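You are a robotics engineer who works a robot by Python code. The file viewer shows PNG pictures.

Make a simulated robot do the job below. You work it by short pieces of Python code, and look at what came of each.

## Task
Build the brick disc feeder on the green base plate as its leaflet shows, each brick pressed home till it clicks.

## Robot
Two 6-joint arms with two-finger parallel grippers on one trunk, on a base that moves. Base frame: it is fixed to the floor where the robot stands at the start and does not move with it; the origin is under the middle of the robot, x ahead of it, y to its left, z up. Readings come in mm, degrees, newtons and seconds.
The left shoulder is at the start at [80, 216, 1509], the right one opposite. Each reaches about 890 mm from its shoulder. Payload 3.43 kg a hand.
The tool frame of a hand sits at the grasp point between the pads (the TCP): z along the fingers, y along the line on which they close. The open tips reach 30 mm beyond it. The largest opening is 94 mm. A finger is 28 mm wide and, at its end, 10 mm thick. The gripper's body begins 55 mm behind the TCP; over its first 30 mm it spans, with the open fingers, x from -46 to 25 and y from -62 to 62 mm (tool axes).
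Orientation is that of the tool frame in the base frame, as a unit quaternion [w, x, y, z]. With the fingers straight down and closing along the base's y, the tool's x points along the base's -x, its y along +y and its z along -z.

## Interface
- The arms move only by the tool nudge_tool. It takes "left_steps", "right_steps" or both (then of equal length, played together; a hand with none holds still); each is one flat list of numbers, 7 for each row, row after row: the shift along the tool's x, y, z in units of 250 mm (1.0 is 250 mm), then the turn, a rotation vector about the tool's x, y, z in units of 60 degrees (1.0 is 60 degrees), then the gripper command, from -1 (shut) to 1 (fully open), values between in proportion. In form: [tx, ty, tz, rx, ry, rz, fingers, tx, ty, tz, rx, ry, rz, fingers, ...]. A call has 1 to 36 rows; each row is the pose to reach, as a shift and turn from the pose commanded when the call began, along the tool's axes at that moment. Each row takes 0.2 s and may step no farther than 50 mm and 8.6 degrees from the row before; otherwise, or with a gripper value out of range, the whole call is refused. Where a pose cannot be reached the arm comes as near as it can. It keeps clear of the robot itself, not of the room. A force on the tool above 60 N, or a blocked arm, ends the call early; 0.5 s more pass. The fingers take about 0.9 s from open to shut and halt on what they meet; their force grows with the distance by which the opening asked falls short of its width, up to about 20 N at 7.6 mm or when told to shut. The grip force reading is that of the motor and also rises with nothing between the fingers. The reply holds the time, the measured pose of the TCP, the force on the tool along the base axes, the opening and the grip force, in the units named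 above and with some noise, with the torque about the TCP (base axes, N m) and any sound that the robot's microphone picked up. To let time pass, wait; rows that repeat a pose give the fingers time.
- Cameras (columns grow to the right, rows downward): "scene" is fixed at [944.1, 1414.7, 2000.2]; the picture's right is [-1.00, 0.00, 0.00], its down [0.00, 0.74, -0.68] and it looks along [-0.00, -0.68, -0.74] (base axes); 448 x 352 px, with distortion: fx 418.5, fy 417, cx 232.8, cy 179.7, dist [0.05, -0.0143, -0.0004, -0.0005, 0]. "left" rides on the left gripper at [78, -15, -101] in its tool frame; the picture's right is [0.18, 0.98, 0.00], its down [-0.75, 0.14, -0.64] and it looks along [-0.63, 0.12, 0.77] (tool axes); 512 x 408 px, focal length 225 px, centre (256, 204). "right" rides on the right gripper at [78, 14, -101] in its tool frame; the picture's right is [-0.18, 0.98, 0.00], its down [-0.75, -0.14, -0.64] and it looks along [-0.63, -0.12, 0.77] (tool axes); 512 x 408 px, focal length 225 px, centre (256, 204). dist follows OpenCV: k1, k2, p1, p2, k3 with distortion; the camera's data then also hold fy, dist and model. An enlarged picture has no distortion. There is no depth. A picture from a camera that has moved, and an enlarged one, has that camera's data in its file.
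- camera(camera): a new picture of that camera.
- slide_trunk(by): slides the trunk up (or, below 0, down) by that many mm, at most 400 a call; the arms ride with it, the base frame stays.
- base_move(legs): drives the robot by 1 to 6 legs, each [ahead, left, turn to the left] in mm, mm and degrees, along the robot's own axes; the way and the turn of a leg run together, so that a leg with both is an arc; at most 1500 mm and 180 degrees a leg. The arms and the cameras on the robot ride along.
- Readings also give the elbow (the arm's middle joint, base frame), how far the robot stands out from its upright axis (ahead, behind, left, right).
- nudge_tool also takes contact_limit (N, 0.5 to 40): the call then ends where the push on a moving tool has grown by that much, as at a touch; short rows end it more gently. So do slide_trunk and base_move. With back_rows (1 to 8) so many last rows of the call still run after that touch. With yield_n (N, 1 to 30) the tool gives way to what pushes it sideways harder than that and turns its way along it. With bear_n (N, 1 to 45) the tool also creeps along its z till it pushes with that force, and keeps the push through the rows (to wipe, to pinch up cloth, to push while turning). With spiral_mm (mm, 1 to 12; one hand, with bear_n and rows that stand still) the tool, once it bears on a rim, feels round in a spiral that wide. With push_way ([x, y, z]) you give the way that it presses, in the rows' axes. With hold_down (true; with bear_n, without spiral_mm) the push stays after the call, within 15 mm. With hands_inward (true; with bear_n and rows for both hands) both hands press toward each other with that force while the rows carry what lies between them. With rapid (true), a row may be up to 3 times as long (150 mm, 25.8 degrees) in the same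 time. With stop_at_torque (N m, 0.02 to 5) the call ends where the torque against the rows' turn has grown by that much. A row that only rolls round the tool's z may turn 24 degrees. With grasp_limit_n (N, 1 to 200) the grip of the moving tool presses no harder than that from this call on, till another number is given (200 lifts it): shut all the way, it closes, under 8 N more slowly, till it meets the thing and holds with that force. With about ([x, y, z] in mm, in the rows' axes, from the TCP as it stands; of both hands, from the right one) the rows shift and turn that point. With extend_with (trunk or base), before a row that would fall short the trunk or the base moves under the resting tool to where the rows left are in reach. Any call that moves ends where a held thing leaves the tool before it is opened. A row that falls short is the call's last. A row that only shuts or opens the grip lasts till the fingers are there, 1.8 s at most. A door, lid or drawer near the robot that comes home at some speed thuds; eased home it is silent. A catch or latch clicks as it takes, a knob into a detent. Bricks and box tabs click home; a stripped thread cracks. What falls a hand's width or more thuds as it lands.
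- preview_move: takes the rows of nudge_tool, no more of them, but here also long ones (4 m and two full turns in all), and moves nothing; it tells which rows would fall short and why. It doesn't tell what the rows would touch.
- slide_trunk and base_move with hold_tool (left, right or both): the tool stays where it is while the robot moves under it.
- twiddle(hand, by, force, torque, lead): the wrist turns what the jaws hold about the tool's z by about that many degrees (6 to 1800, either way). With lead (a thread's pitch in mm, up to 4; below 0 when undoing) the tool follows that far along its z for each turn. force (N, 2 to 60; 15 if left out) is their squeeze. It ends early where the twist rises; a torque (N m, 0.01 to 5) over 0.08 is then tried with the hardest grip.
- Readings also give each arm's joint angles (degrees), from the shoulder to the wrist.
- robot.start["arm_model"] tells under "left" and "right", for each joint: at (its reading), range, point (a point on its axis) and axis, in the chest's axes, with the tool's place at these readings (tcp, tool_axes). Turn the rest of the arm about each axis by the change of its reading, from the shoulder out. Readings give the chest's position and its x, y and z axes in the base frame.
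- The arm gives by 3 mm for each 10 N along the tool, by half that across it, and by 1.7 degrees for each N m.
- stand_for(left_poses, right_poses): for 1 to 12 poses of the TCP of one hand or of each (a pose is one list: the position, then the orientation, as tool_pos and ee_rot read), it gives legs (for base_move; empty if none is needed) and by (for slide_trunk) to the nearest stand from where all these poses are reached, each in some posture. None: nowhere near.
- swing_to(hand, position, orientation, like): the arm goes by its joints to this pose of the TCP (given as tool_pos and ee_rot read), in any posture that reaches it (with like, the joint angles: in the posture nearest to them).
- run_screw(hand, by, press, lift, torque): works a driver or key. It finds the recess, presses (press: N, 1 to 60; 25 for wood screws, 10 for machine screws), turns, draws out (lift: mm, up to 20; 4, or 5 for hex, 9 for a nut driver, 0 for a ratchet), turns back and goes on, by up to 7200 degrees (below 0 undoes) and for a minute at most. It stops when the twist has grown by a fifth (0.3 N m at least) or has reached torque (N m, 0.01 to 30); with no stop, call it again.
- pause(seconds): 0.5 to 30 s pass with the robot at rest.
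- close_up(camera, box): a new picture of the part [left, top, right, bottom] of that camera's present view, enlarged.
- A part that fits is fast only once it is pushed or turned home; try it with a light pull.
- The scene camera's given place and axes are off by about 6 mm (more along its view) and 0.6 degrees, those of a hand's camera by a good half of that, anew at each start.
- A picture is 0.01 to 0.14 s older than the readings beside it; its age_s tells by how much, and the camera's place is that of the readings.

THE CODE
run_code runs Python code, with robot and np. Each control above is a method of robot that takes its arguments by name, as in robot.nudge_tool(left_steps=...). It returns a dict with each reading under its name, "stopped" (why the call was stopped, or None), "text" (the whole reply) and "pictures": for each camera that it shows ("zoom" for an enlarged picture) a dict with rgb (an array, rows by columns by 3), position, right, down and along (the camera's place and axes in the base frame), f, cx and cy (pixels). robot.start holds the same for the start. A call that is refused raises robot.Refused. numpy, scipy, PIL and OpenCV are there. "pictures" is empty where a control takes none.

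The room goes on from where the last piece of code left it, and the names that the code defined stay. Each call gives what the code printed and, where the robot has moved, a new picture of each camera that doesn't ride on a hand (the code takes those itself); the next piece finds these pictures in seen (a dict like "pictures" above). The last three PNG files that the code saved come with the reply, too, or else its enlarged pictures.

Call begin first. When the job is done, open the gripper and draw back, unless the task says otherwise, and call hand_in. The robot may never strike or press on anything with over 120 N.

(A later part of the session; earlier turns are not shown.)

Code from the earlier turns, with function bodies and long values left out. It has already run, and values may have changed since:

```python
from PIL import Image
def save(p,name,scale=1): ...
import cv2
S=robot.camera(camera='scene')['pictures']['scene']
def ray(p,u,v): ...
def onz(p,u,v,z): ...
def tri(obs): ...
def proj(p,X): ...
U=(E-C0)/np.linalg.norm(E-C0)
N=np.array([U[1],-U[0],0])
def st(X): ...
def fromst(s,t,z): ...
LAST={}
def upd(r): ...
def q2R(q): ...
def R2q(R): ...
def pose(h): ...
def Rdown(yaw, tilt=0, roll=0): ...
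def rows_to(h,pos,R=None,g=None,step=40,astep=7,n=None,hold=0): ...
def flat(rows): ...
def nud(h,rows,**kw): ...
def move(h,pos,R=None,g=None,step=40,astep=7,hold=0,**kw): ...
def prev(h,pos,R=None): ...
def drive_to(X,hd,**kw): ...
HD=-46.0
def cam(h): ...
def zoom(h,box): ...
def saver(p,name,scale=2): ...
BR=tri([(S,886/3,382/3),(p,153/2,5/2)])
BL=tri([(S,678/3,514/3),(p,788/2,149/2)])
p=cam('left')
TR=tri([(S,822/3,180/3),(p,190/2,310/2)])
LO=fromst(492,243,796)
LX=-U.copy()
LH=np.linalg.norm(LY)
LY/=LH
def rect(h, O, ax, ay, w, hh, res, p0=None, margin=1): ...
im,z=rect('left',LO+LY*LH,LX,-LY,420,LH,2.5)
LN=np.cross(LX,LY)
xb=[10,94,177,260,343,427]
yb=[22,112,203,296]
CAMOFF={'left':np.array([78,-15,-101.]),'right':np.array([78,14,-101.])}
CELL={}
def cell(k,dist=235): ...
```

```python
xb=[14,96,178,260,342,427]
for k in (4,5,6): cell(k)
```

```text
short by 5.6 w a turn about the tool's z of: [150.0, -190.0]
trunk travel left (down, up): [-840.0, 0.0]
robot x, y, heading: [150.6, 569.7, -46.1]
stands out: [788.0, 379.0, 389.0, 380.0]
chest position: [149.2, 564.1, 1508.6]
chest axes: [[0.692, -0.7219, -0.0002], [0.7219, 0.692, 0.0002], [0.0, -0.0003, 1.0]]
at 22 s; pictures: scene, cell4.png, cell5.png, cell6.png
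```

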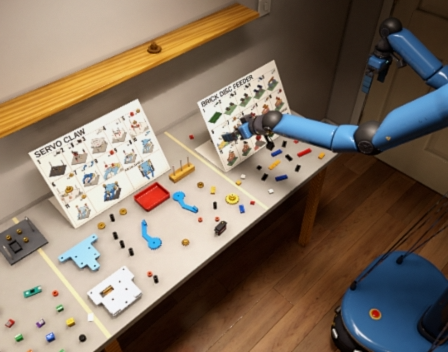

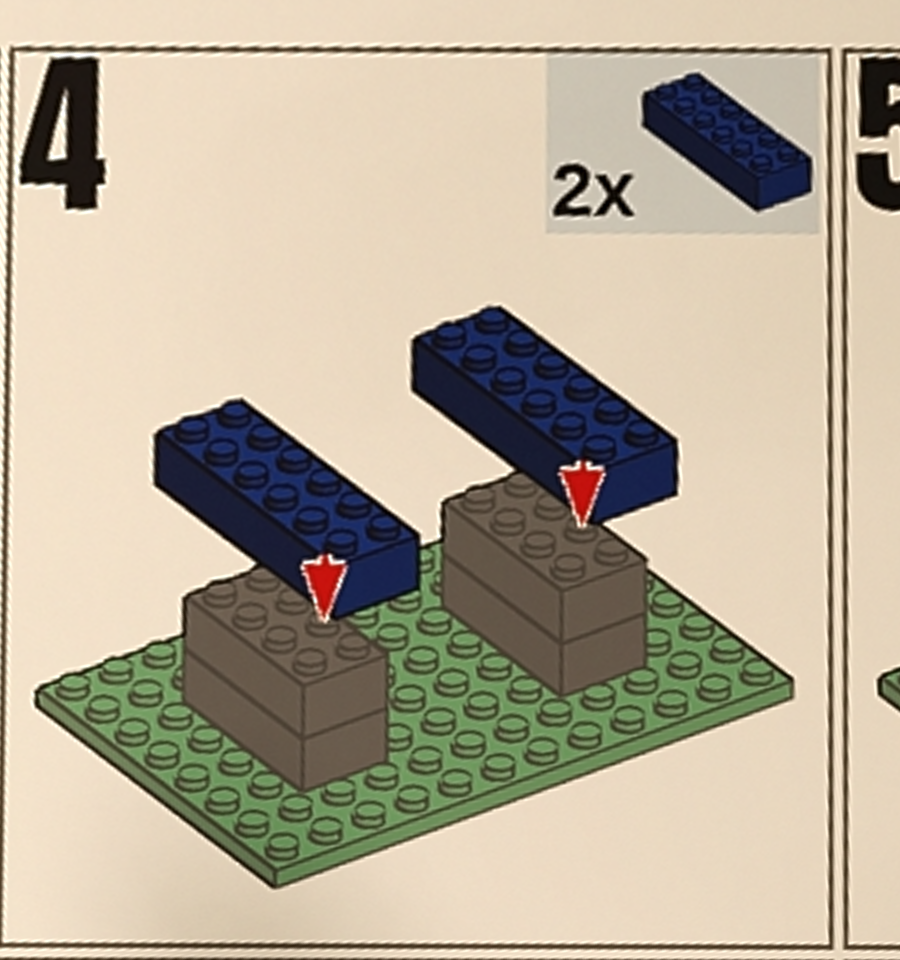

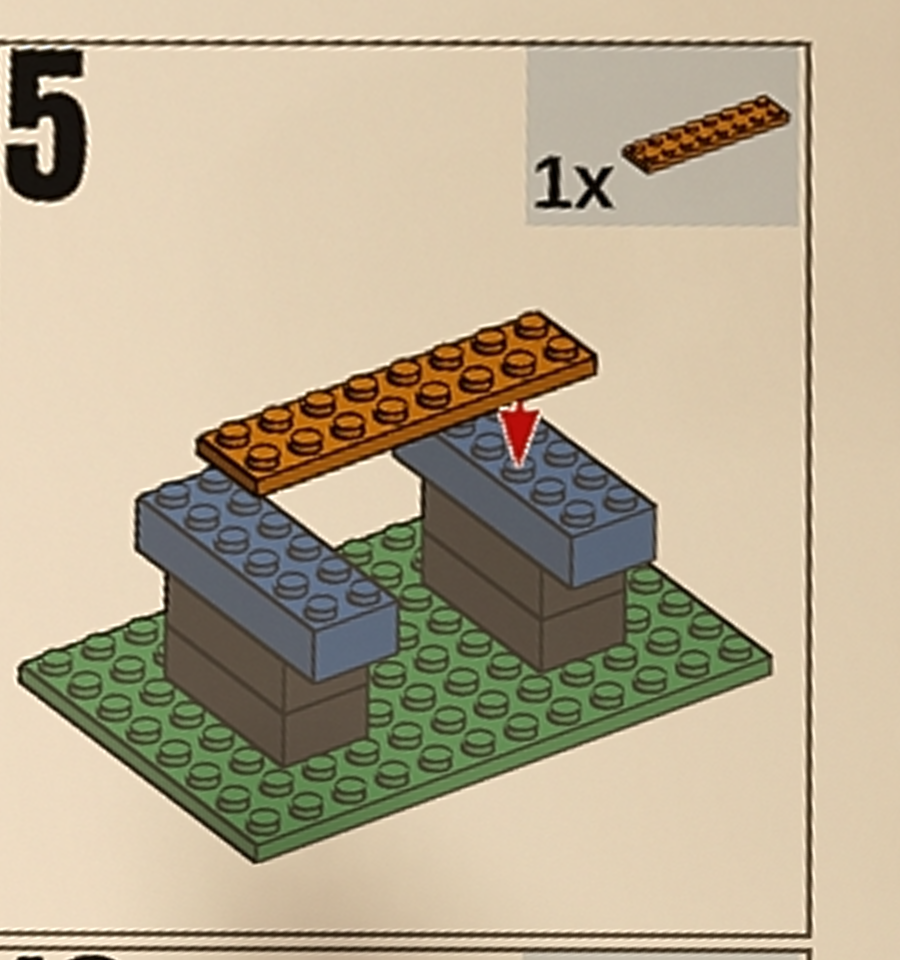

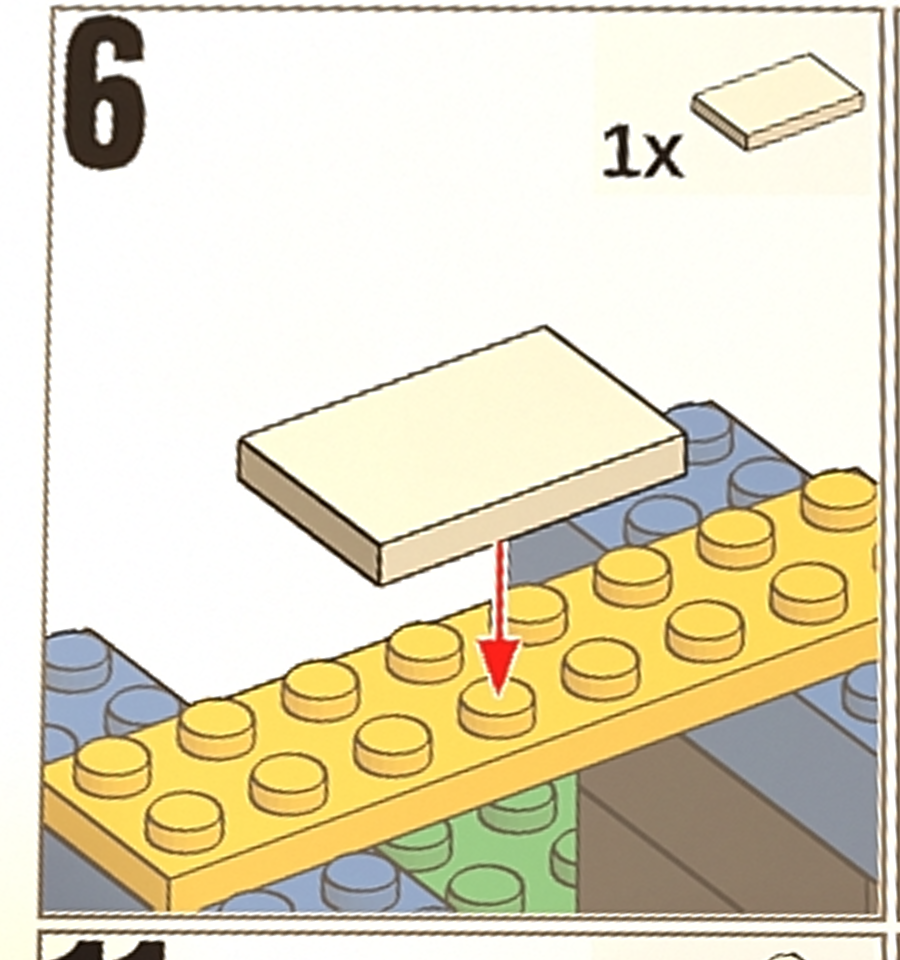

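```python
for k in (7,8,9): cell(k)
```

```text
short by 3.4  turn about the tool's z of: [200.0, -140.0]
trunk travel left (down, up): [-840.0, 0.0]
robot x, y, heading: [150.5, 569.6, -46.1]
stands out: [791.0, 379.0, 325.0, 380.0]
chest position: [150.2, 563.2, 1509.6]
chest axes: [[0.692, -0.7219, -0.0004], [0.7219, 0.692, 0.0003], [0.0001, -0.0006, 1.0]]
at 25 s; pictures: scene, cell7.png, cell8.png, cell9.png
```

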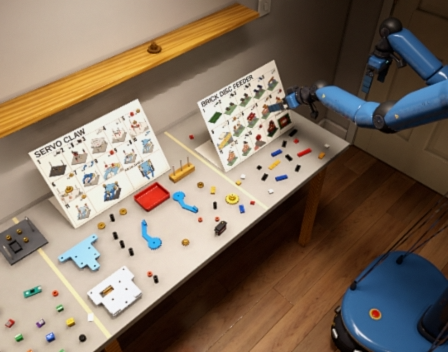

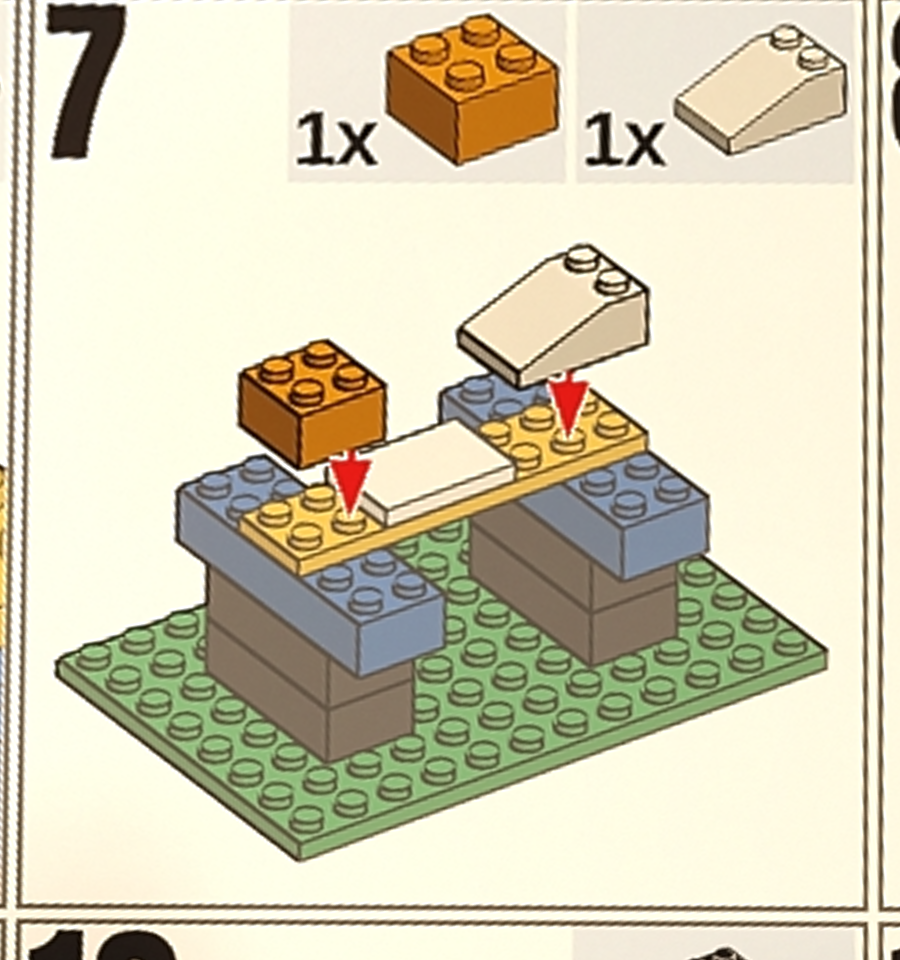

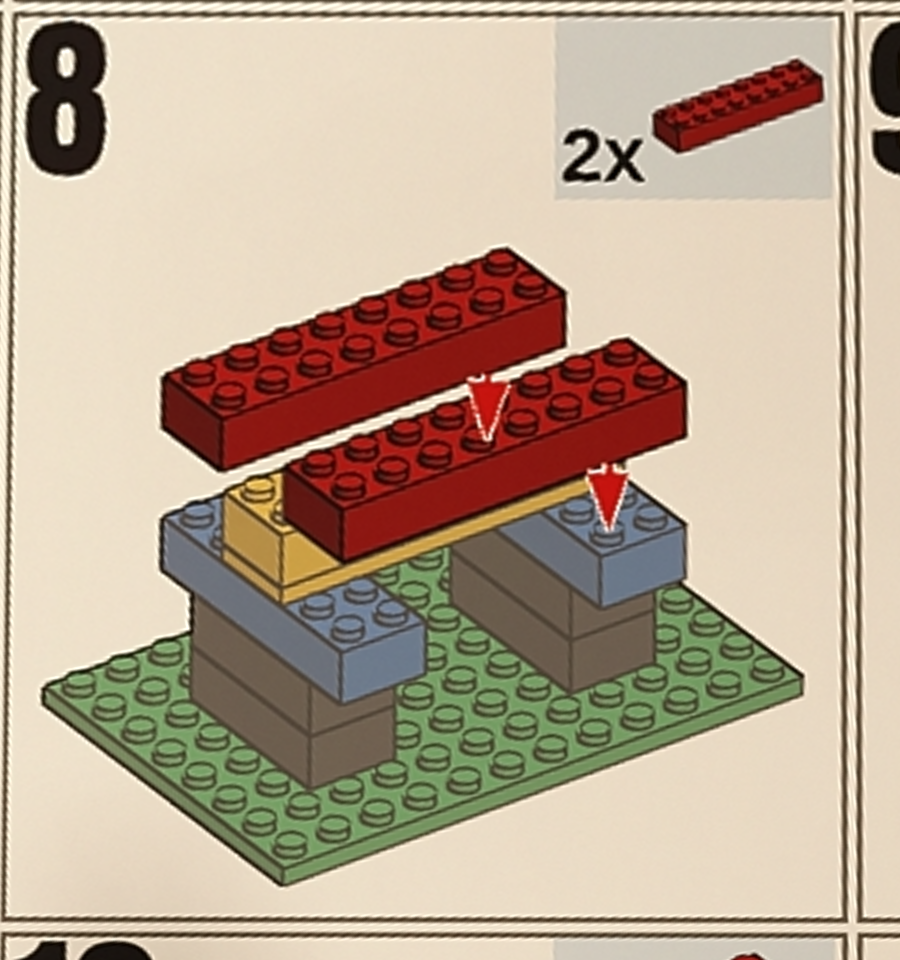

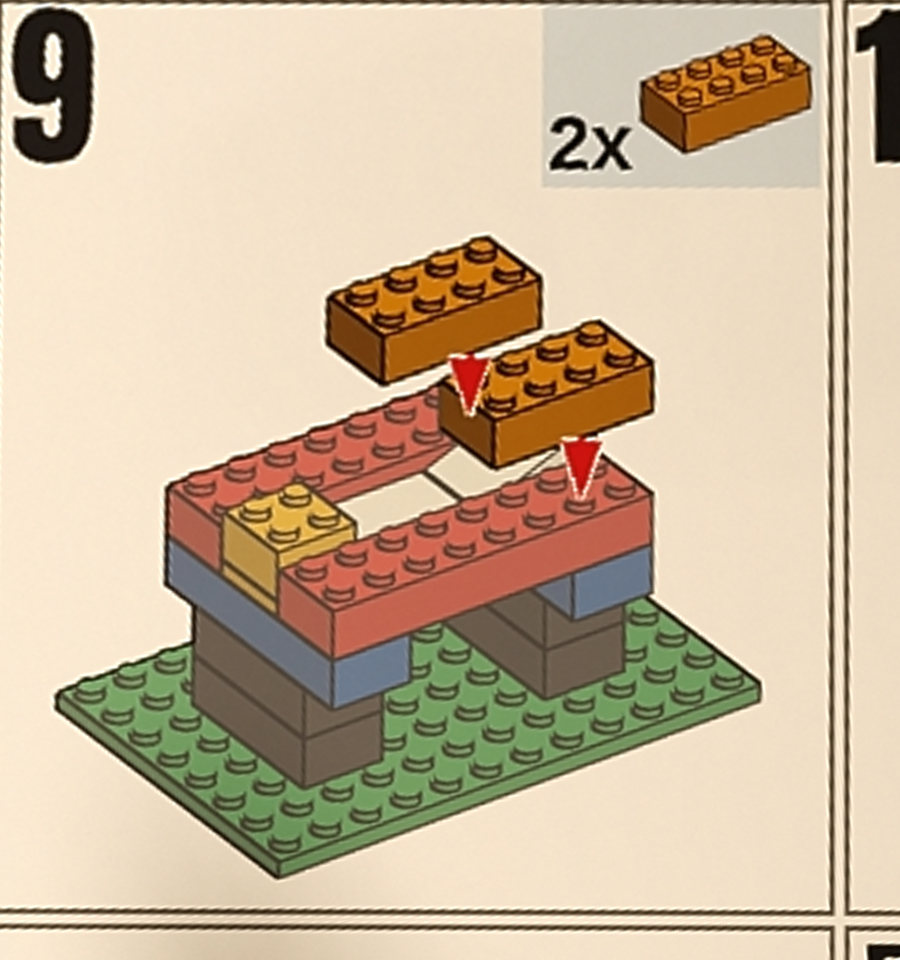

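```python
for k in (10,11,12): cell(k)
```

```text
short by 3.7 w a turn about the tool's z of: [240.0, -120.0]
trunk travel left (down, up): [-840.0, 0.0]
robot x, y, heading: [150.5, 569.6, -46.1]
stands out: [792.0, 379.0, 325.0, 380.0]
chest position: [150.5, 563.7, 1509.6]
chest axes: [[0.692, -0.7219, -0.0003], [0.7219, 0.692, 0.0], [0.0002, -0.0002, 1.0]]
short by 5.3 w a turn about the tool's z of: [150.0, -190.0]
trunk travel left (down, up): [-840.0, 0.0]
robot x, y, heading: [150.6, 569.7, -46.1]
stands out: [753.0, 379.0, 390.0, 380.0]
chest position: [150.2, 563.5, 1509.6]
chest axes: [[0.692, -0.7219, -0.0003], [0.7219, 0.692, 0.0003], [0.0, -0.0004, 1.0]]
at 30 s; pictures: scene, cell10.png, cell11.png, cell12.png
```

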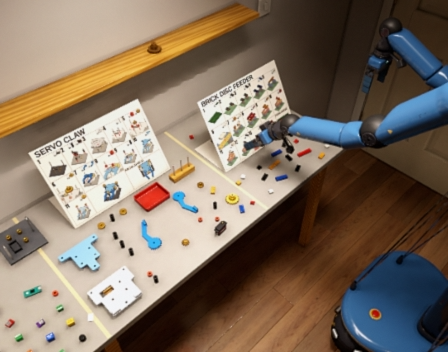

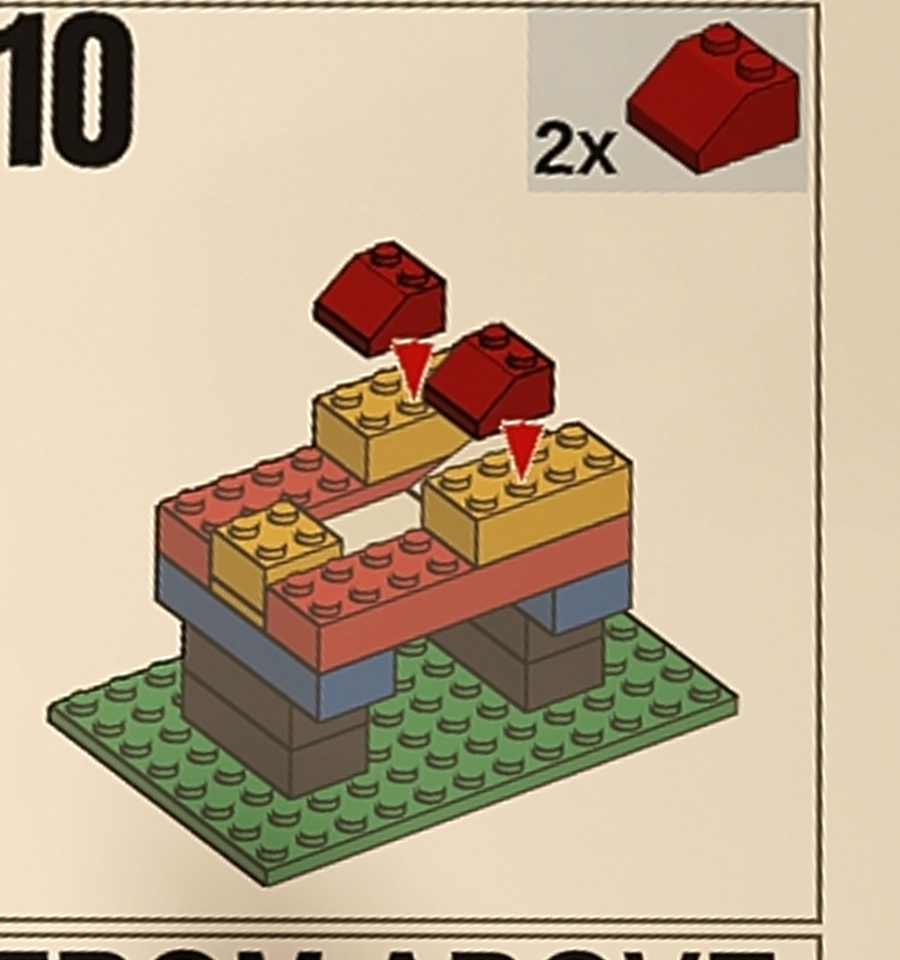

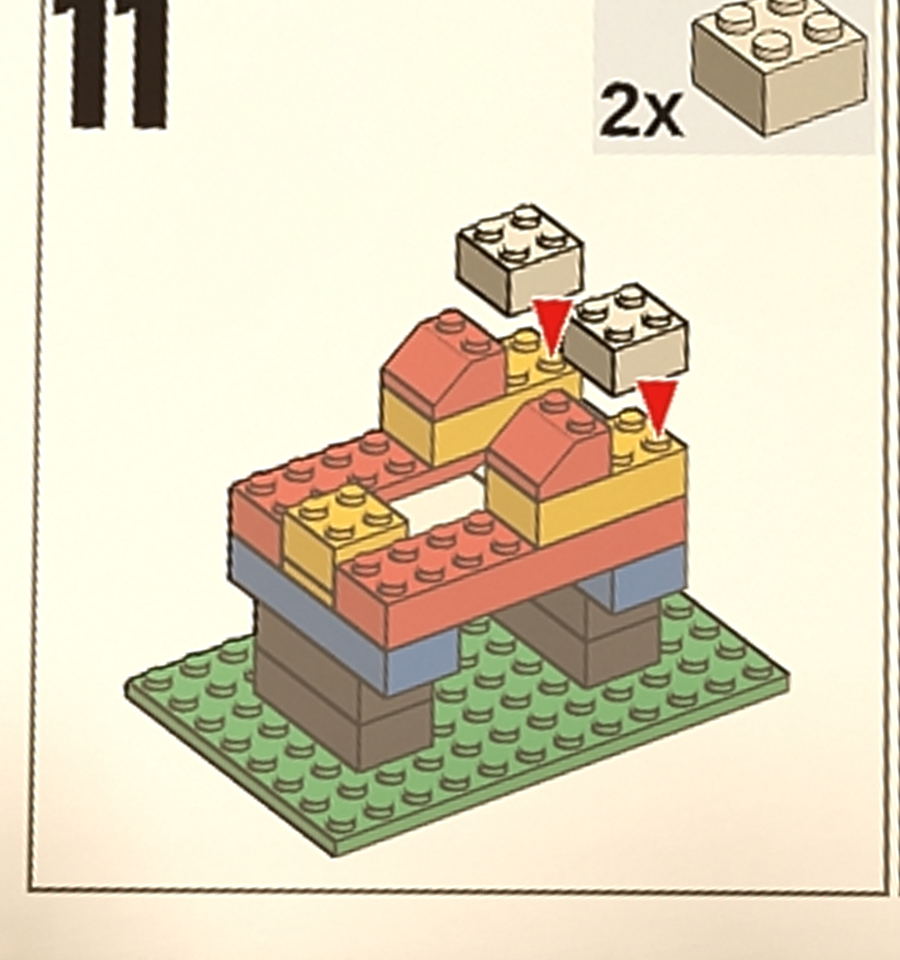

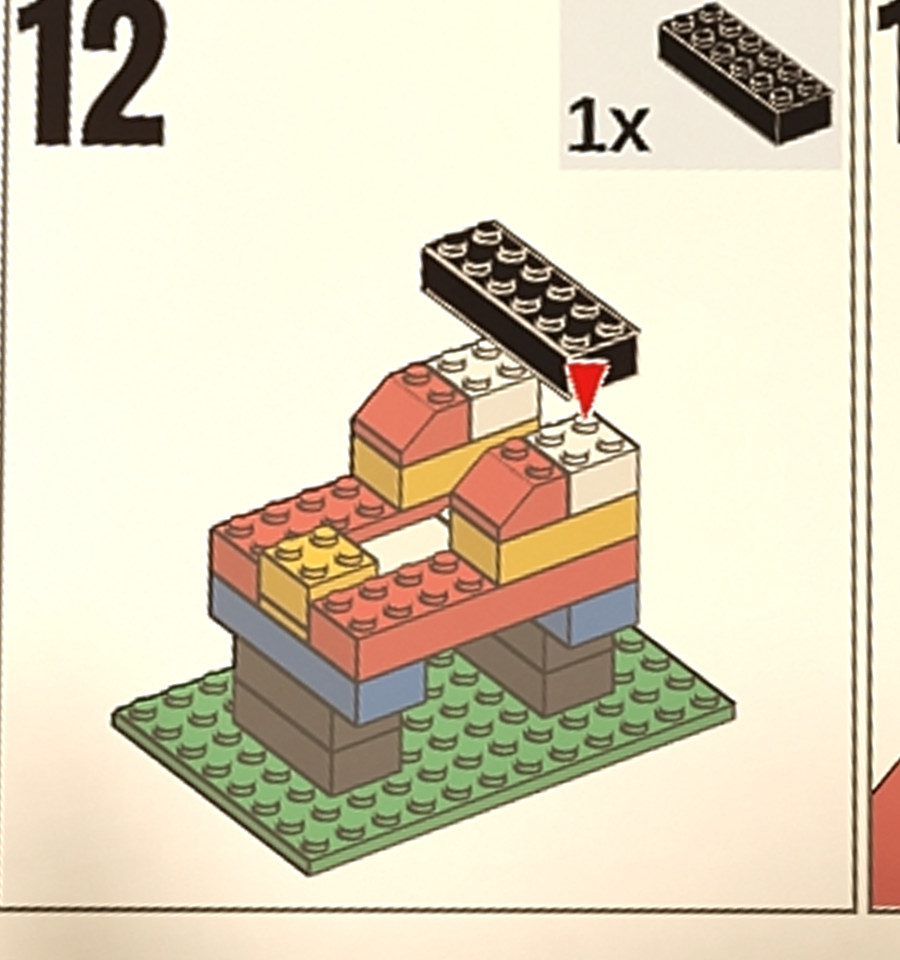

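```python
for k in (13,14,15): cell(k)
```

```text
short by 3.2 w a turn about the tool's z of: [180.0, -160.0]
trunk travel left (down, up): [-840.0, 0.0]
robot x, y, heading: [150.5, 569.6, -46.1]
stands out: [758.0, 379.0, 325.0, 380.0]
chest position: [152.0, 563.4, 1507.6]
chest axes: [[0.692, -0.7219, -0.0003], [0.7219, 0.692, 0.0003], [0.0, -0.0004, 1.0]]
short by 3.1  turn about the tool's z of: [200.0, -140.0]
trunk travel left (down, up): [-840.0, 0.0]
robot x, y, heading: [150.6, 569.7, -46.1]
stands out: [755.0, 379.0, 325.0, 380.0]
chest position: [152.2, 563.7, 1507.6]
chest axes: [[0.692, -0.7219, -0.0003], [0.7219, 0.692, 0.0001], [0.0001, -0.0003, 1.0]]
short by 47.7 ow a turn about the tool's z of: [220.0, -130.0]
trunk travel left (down, up): [-840.0, 0.0]
robot x, y, heading: [150.5, 569.7, -46.1]
stands out: [757.0, 379.0, 325.0, 380.0]
chest position: [150.0, 564.9, 1507.1]
chest axes: [[0.692, -0.7219, 0.0], [0.7219, 0.692, -0.0007], [0.0004, 0.0005, 1.0]]
at 33 s; pictures: scene, cell13.png, cell14.png, cell15.png
```

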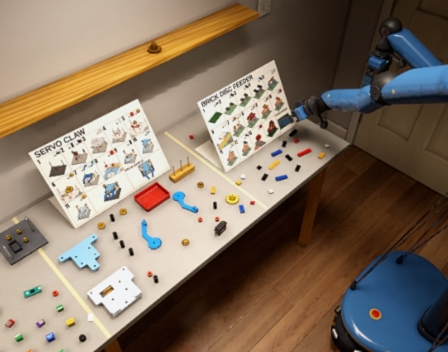

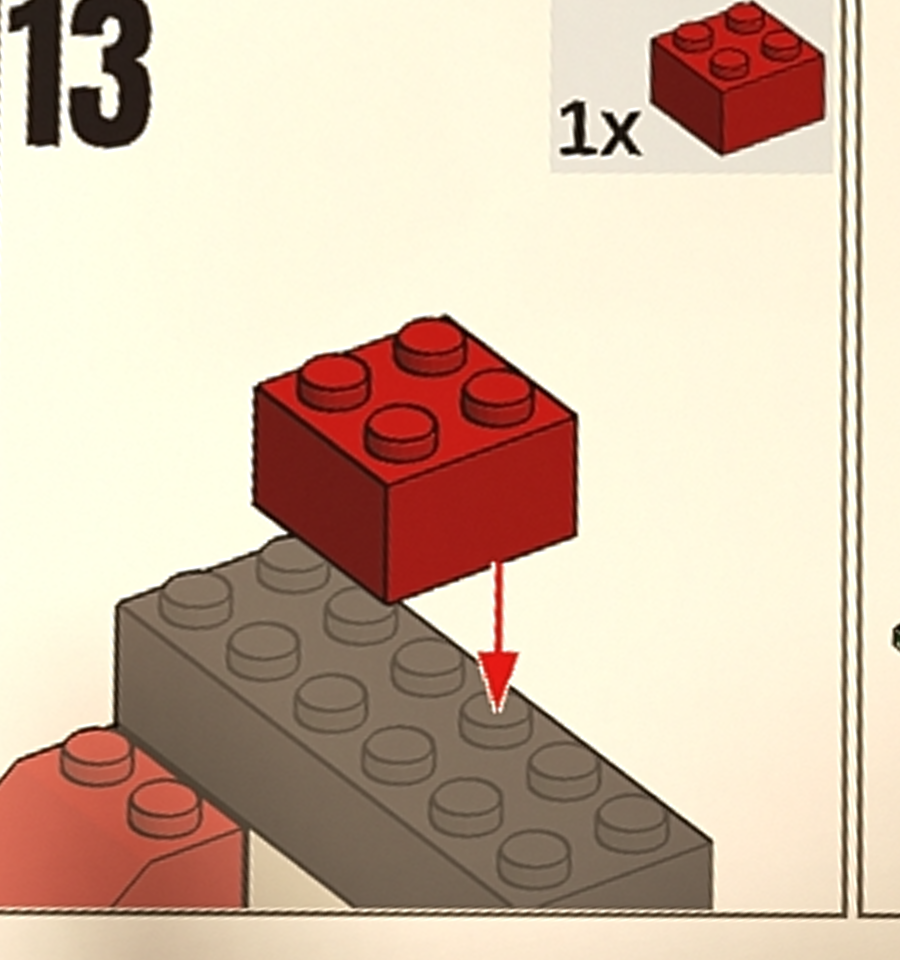

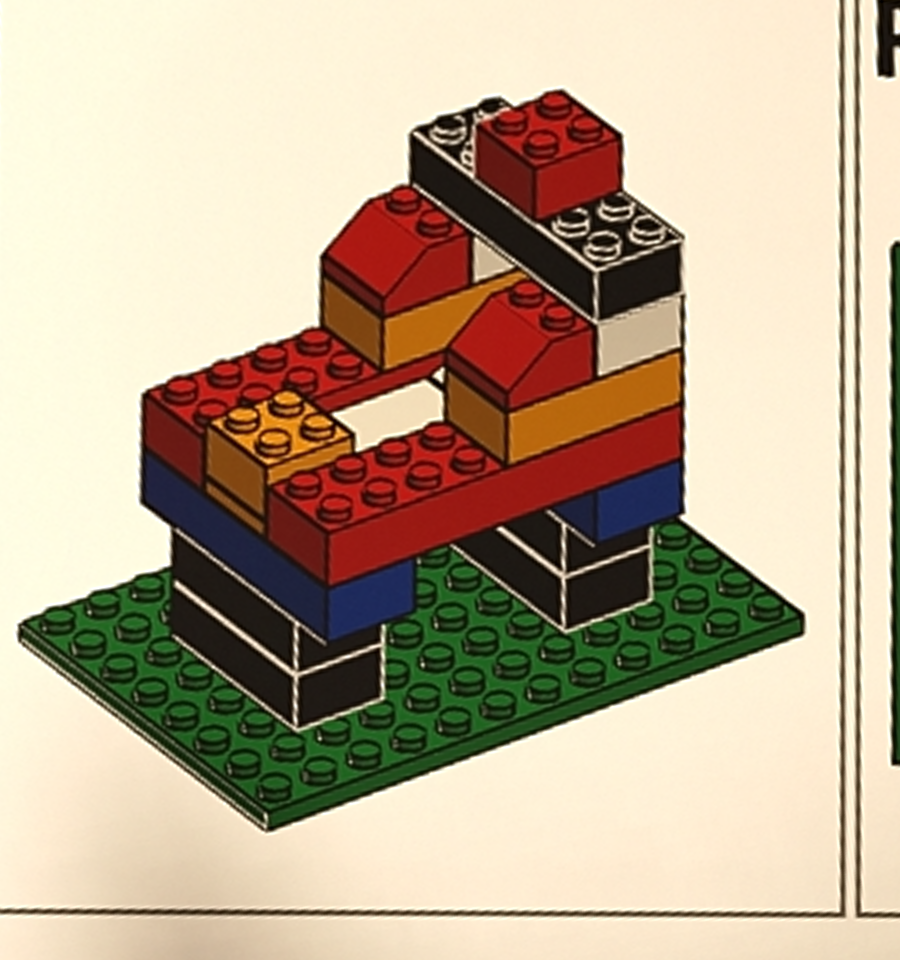

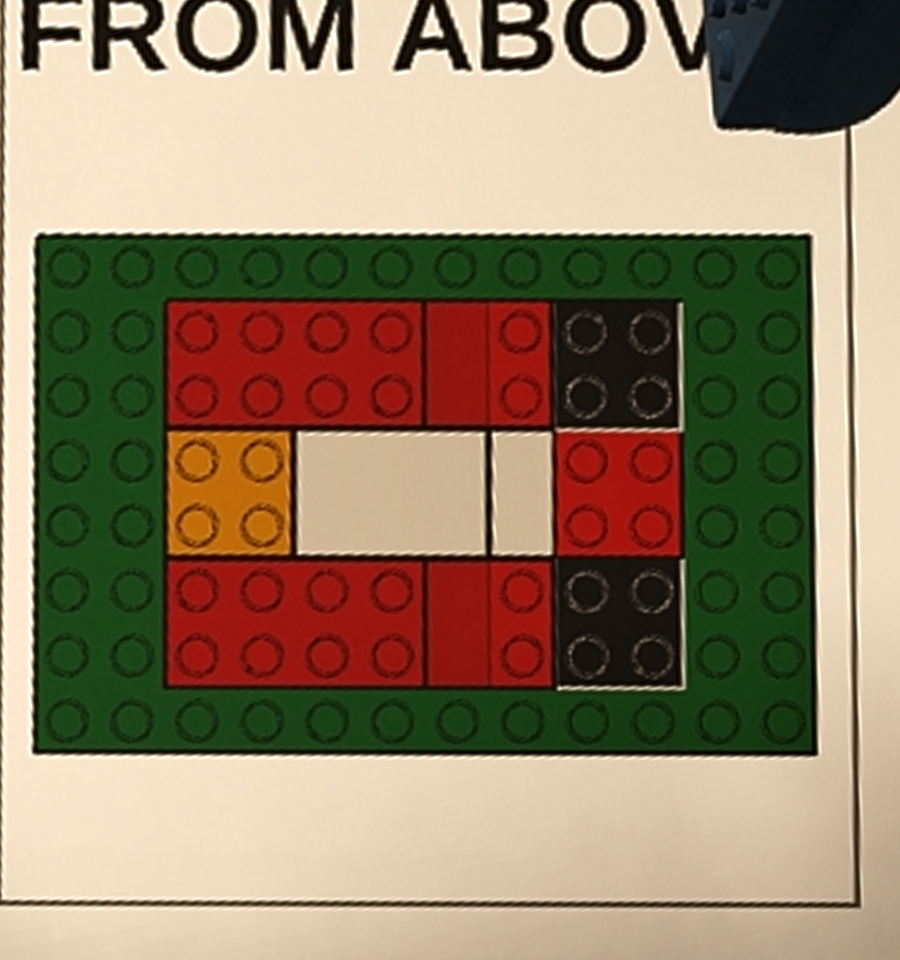

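```python
def move(h,pos,R=None,g=None,step=40,astep=7,hold=0,**kw):
    rows=rows_to(h,pos,R,g,step,astep,hold=hold)
    if len(rows)>36: raise Exception('too long')
    r=nud(h,rows,**kw)
    e=np.linalg.norm(pose(h)[0]-pos)
    if e>6 and not r['stopped']: print('short by',round(e,1),[l for l in r['text'].split('\n') if 'reach' in l])
    return r
move('left',fromst(300,60,1050),Rdown(HD,35))
move('left',fromst(330,150,1270),Rdown(HD,45))
p1=cam('left'); saver(p1,'a.png'); print(st(p1['position']))
```

```text
short by 6.7 []
[ 311.78   28.95 1287.5 ]
at 38 s; pictures: scene, a.png
```

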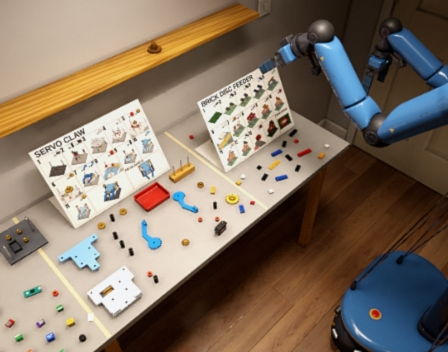

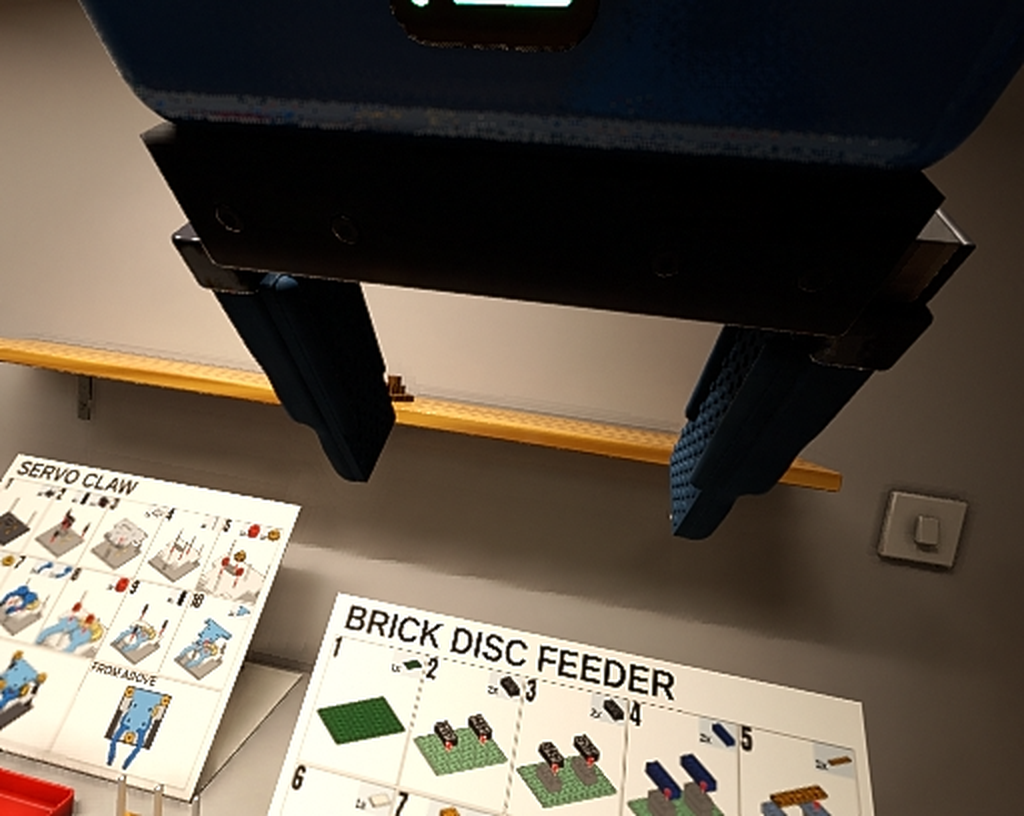

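```python
print(tri([(S,776/3,45/3),(p1,512-840/2,408-478/2)]), st(tri([(S,776/3,45/3),(p1,512-840/2,408-478/2)])[0]))
move('left',fromst(560,50,1220),Rdown(HD+60,40))
p2=cam('left'); saver(p2,'a.png'); print(st(p2['position']))
```

```text
(array([ 825.35, -222.65, 1210.62]), [np.float64(12.752260669244476), np.float64(12.752260669244485)]) [  53.23  494.62 1210.62]
short by 7.4 []
[ 446.28   -3.17 1252.7 ]
at 40 s; pictures: scene, a.png
```

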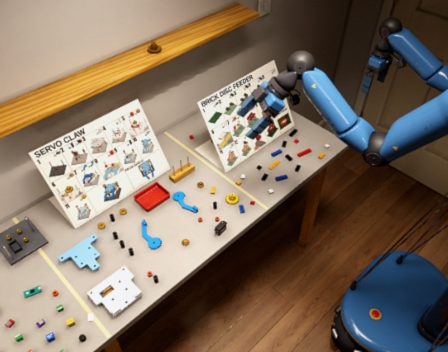

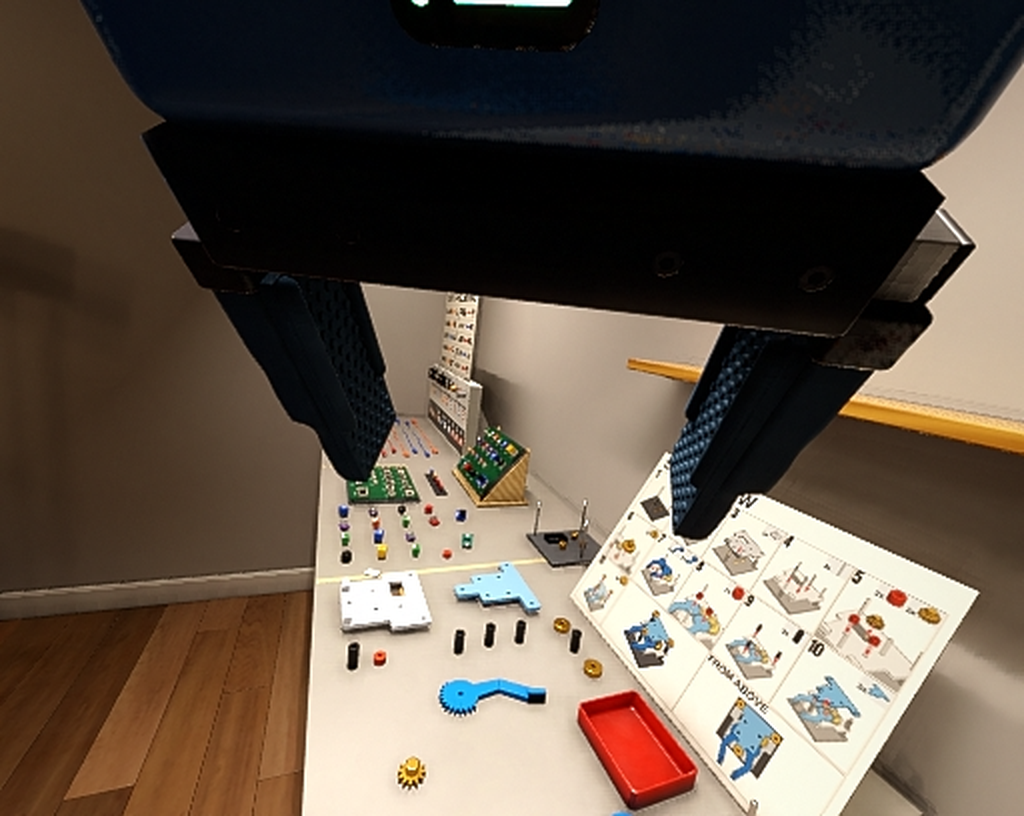

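```python
z=zoom('left',[225,90,365,210]); saver(z,'a.png')
move('left',fromst(560,50,1220),Rdown(HD,30))
print(prev('left',fromst(560,330,1130),Rdown(HD-30,10)))
print(prev('left',fromst(560,300,1110),Rdown(HD,15)))
```

```text
left hand would fall short: row 5, 6, 7, 8 (row 5: the arm is stretched; short by 5.0 mm and 1.0 degrees; no clear posture reaches the last pose from here; it does with the base 141.0 mm ahead and 141.0 to the left and the trunk moved by -150.0; with extend_with the robot looks for a place from which the rows are in reach)
left hand would fall short: row 6, 7 (row 6: the arm is stretched; short by 41.0 mm and 2.0 degrees; no clear posture reaches the last pose from here; it does with the base 200.0 mm ahead and 0.0 to the left; with extend_with the robot looks for a place from which the rows are in reach)
at 42 s; pictures: scene, a.png
```

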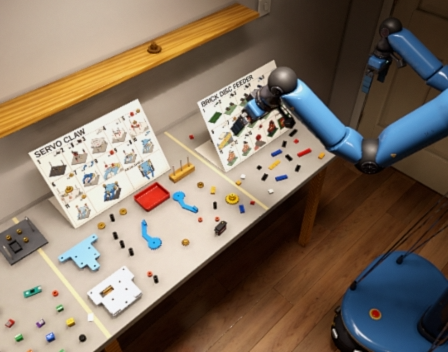

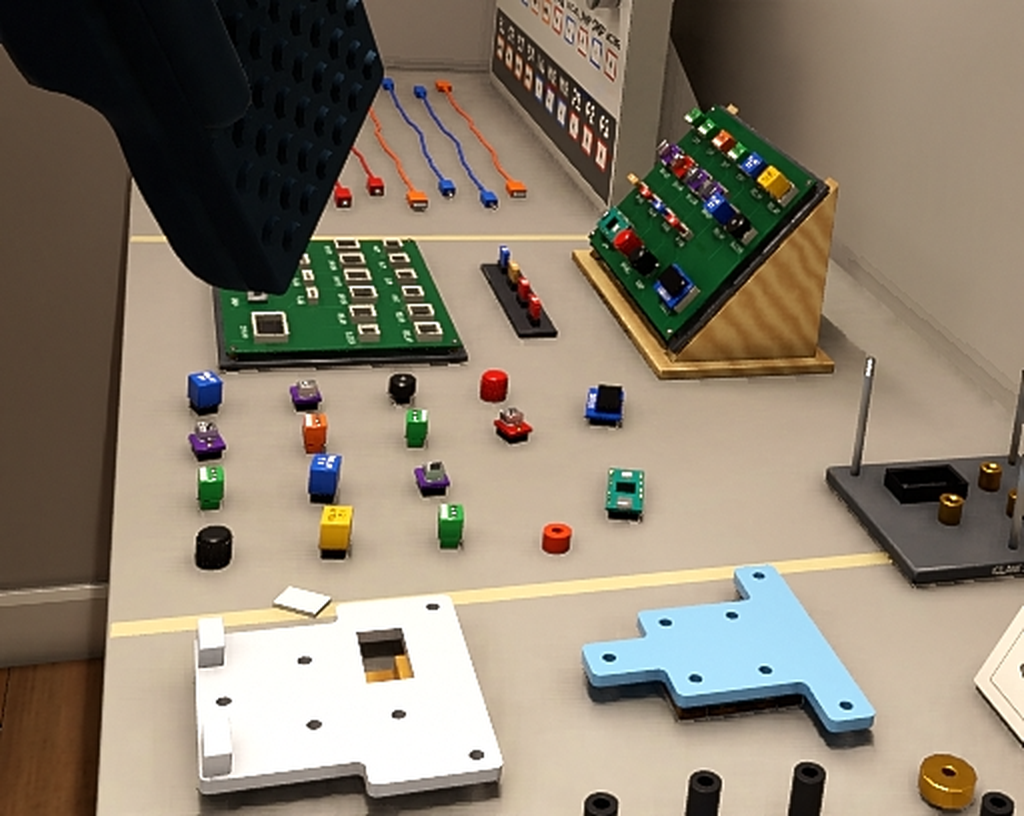

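```python
r=drive_to(fromst(400,-400,0),HD)
def where():
    print('base',st(list(LAST['robot x, y, heading'][:2])+[0]),LAST['robot x, y, heading'][2],'L',st(pose('left')[0]),'R',st(pose('right')[0]),'chest z',LAST['chest position'][2])
where()
print(prev('left',fromst(560,330,1150),Rdown(HD-30,15)))
```

```text
base [ 397.2  -397.06    0.  ] -46.4 L [ 838.92  197.5  1221.7 ] R [ 196.34  146.43 1079.9 ] chest z 1509.8
every row is in reach
at 45 s; pictures: scene
```

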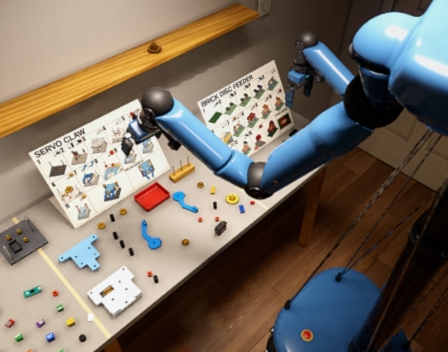

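```python
move('left',fromst(560,380,1150),Rdown(HD-60,10))
p3=cam('left'); saver(p3,'a.png'); print(st(p3['position']))
```

```text
short by 15.6 ['left hand out of reach, approached as far as the arm can: row 9 (row 9: the arm is stretched; short by 14.0 mm and 3.0 degrees)']
[ 644.98  310.81 1240.2 ]
at 47 s; pictures: scene, a.png
```

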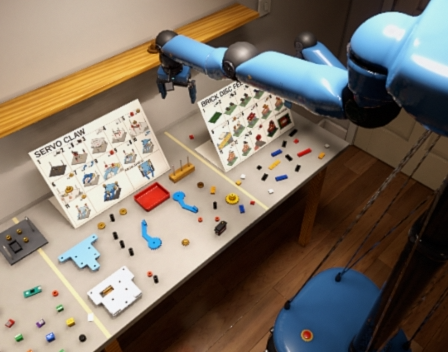

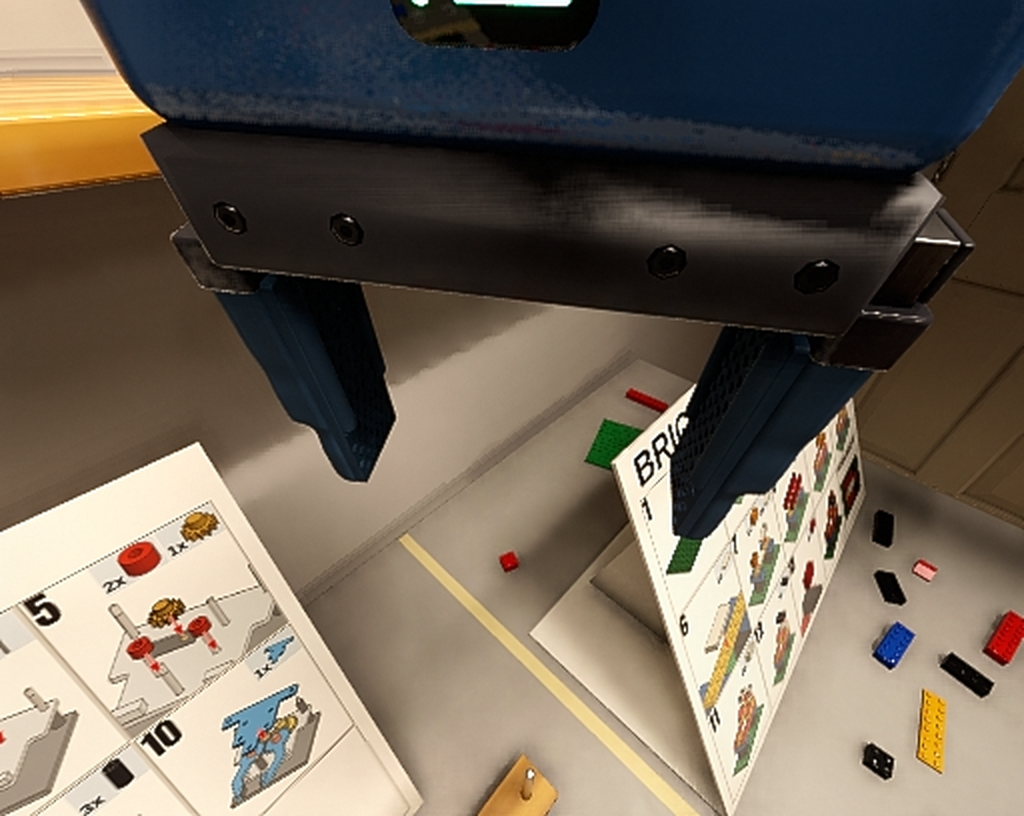

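```python
def ur(u,v): return (512-u/2,408-v/2)
for n,(u,v) in dict(pl1=(585,460),pl2=(604,419),r8=(628,393),r2=(509,561),tc=(638,359),tape=(403,538),foot=(531,634),leafBL=(729,812)).items(): print(n,st(onz(p3,*ur(u,v),795)))
z=zoom('left',[160,160,250,235]); saver(z,'a.png')
z=zoom('left',[215,90,300,160]); saver(z,'b.png')
r=robot.close_up(camera='scene',box=[260,180,448,352]); save(r['pictures']['zoom'],'c.png',2)
```

```text
pl1 [249.35 523.3  795.  ]
pl2 [157.36 553.71 795.  ]
r8 [ 73.48 562.66 795.  ]
r2 [435.44 492.48 795.  ]
tc [-29.48 604.68 795.  ]
tape [498.37 600.18 795.  ]
foot [478.2  423.03 795.  ]
leafBL [474.1  228.65 795.  ]
at 47 s; pictures: a.png, b.png, c.png
```

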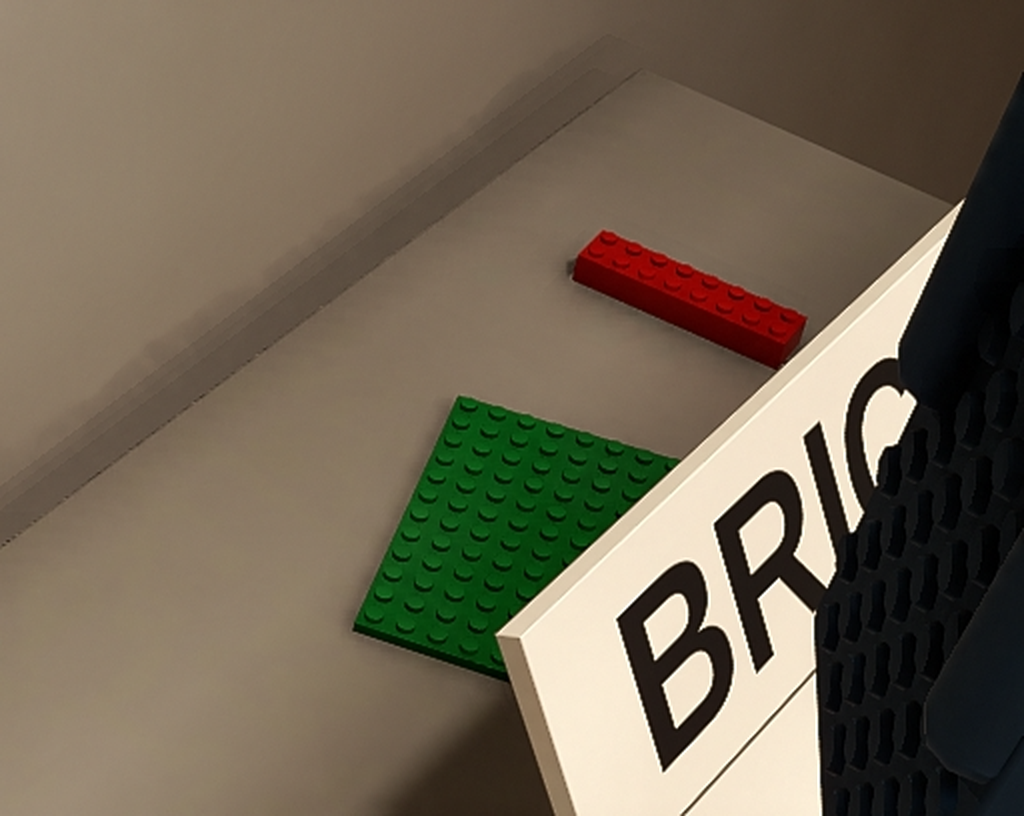

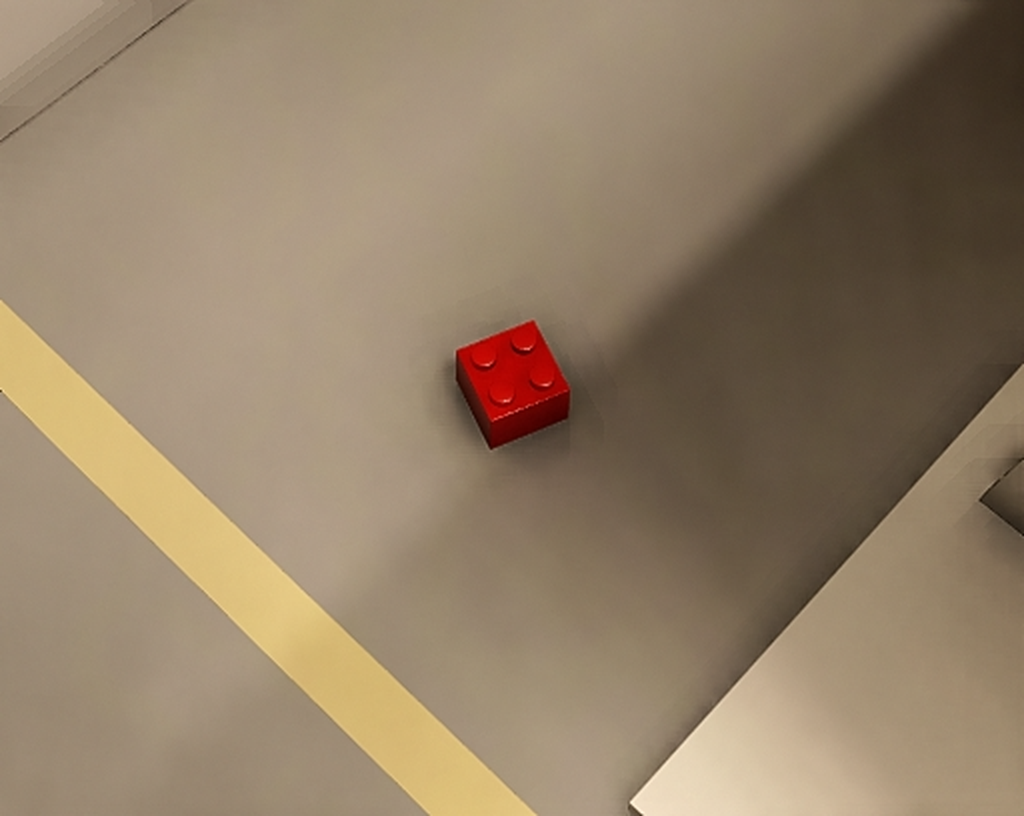

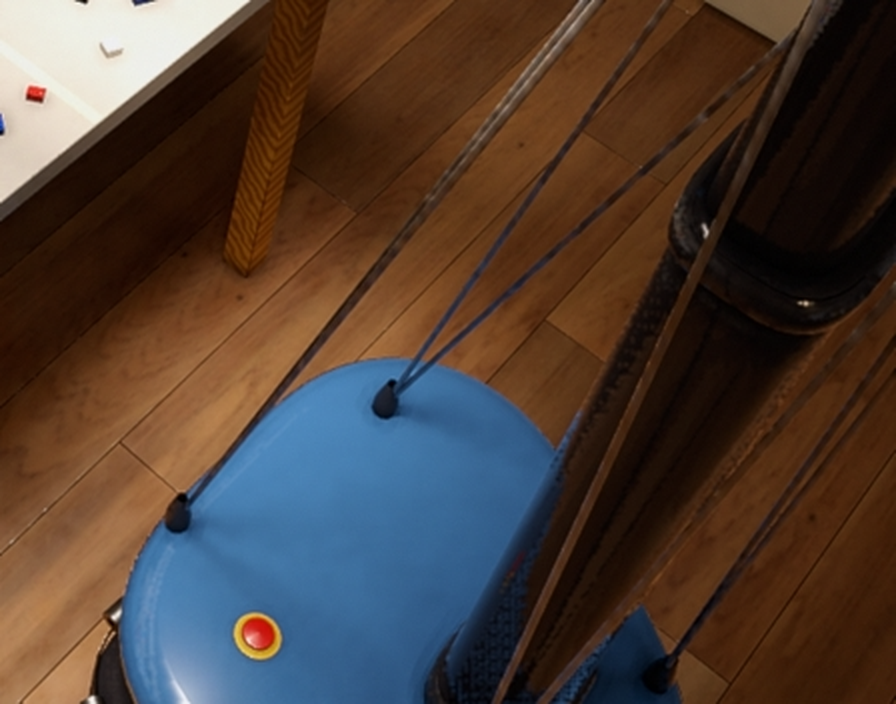

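```python
move('left',fromst(600,200,1200),Rdown(HD,15))
move('right',fromst(0,60,1060),Rdown(HD,0))
move('left',fromst(560,120,1080),Rdown(HD,15))
move('left',fromst(400,130,960),Rdown(HD,15))
where()
p4=cam('left'); saver(p4,'a.png')
move('left',fromst(560,120,1000),Rdown(HD,15))
move('right',fromst(180,130,960),Rdown(HD,15))
p5=cam('right'); saver(p5,'b.png')
```

```text
short by 20.3 ['left hand out of reach, approached as far as the arm can: row 9 (row 9: joint 5 at its end (1 is at the shoulder); short by 20.0 mm and 6.0 degrees)']
base [ 397.56 -396.86    0.  ] -46.4 L [400.75 132.02 959.8 ] R [   1.8    60.32 1058.9 ] chest z 1509.9
at 58 s; pictures: scene, a.png, b.png
```

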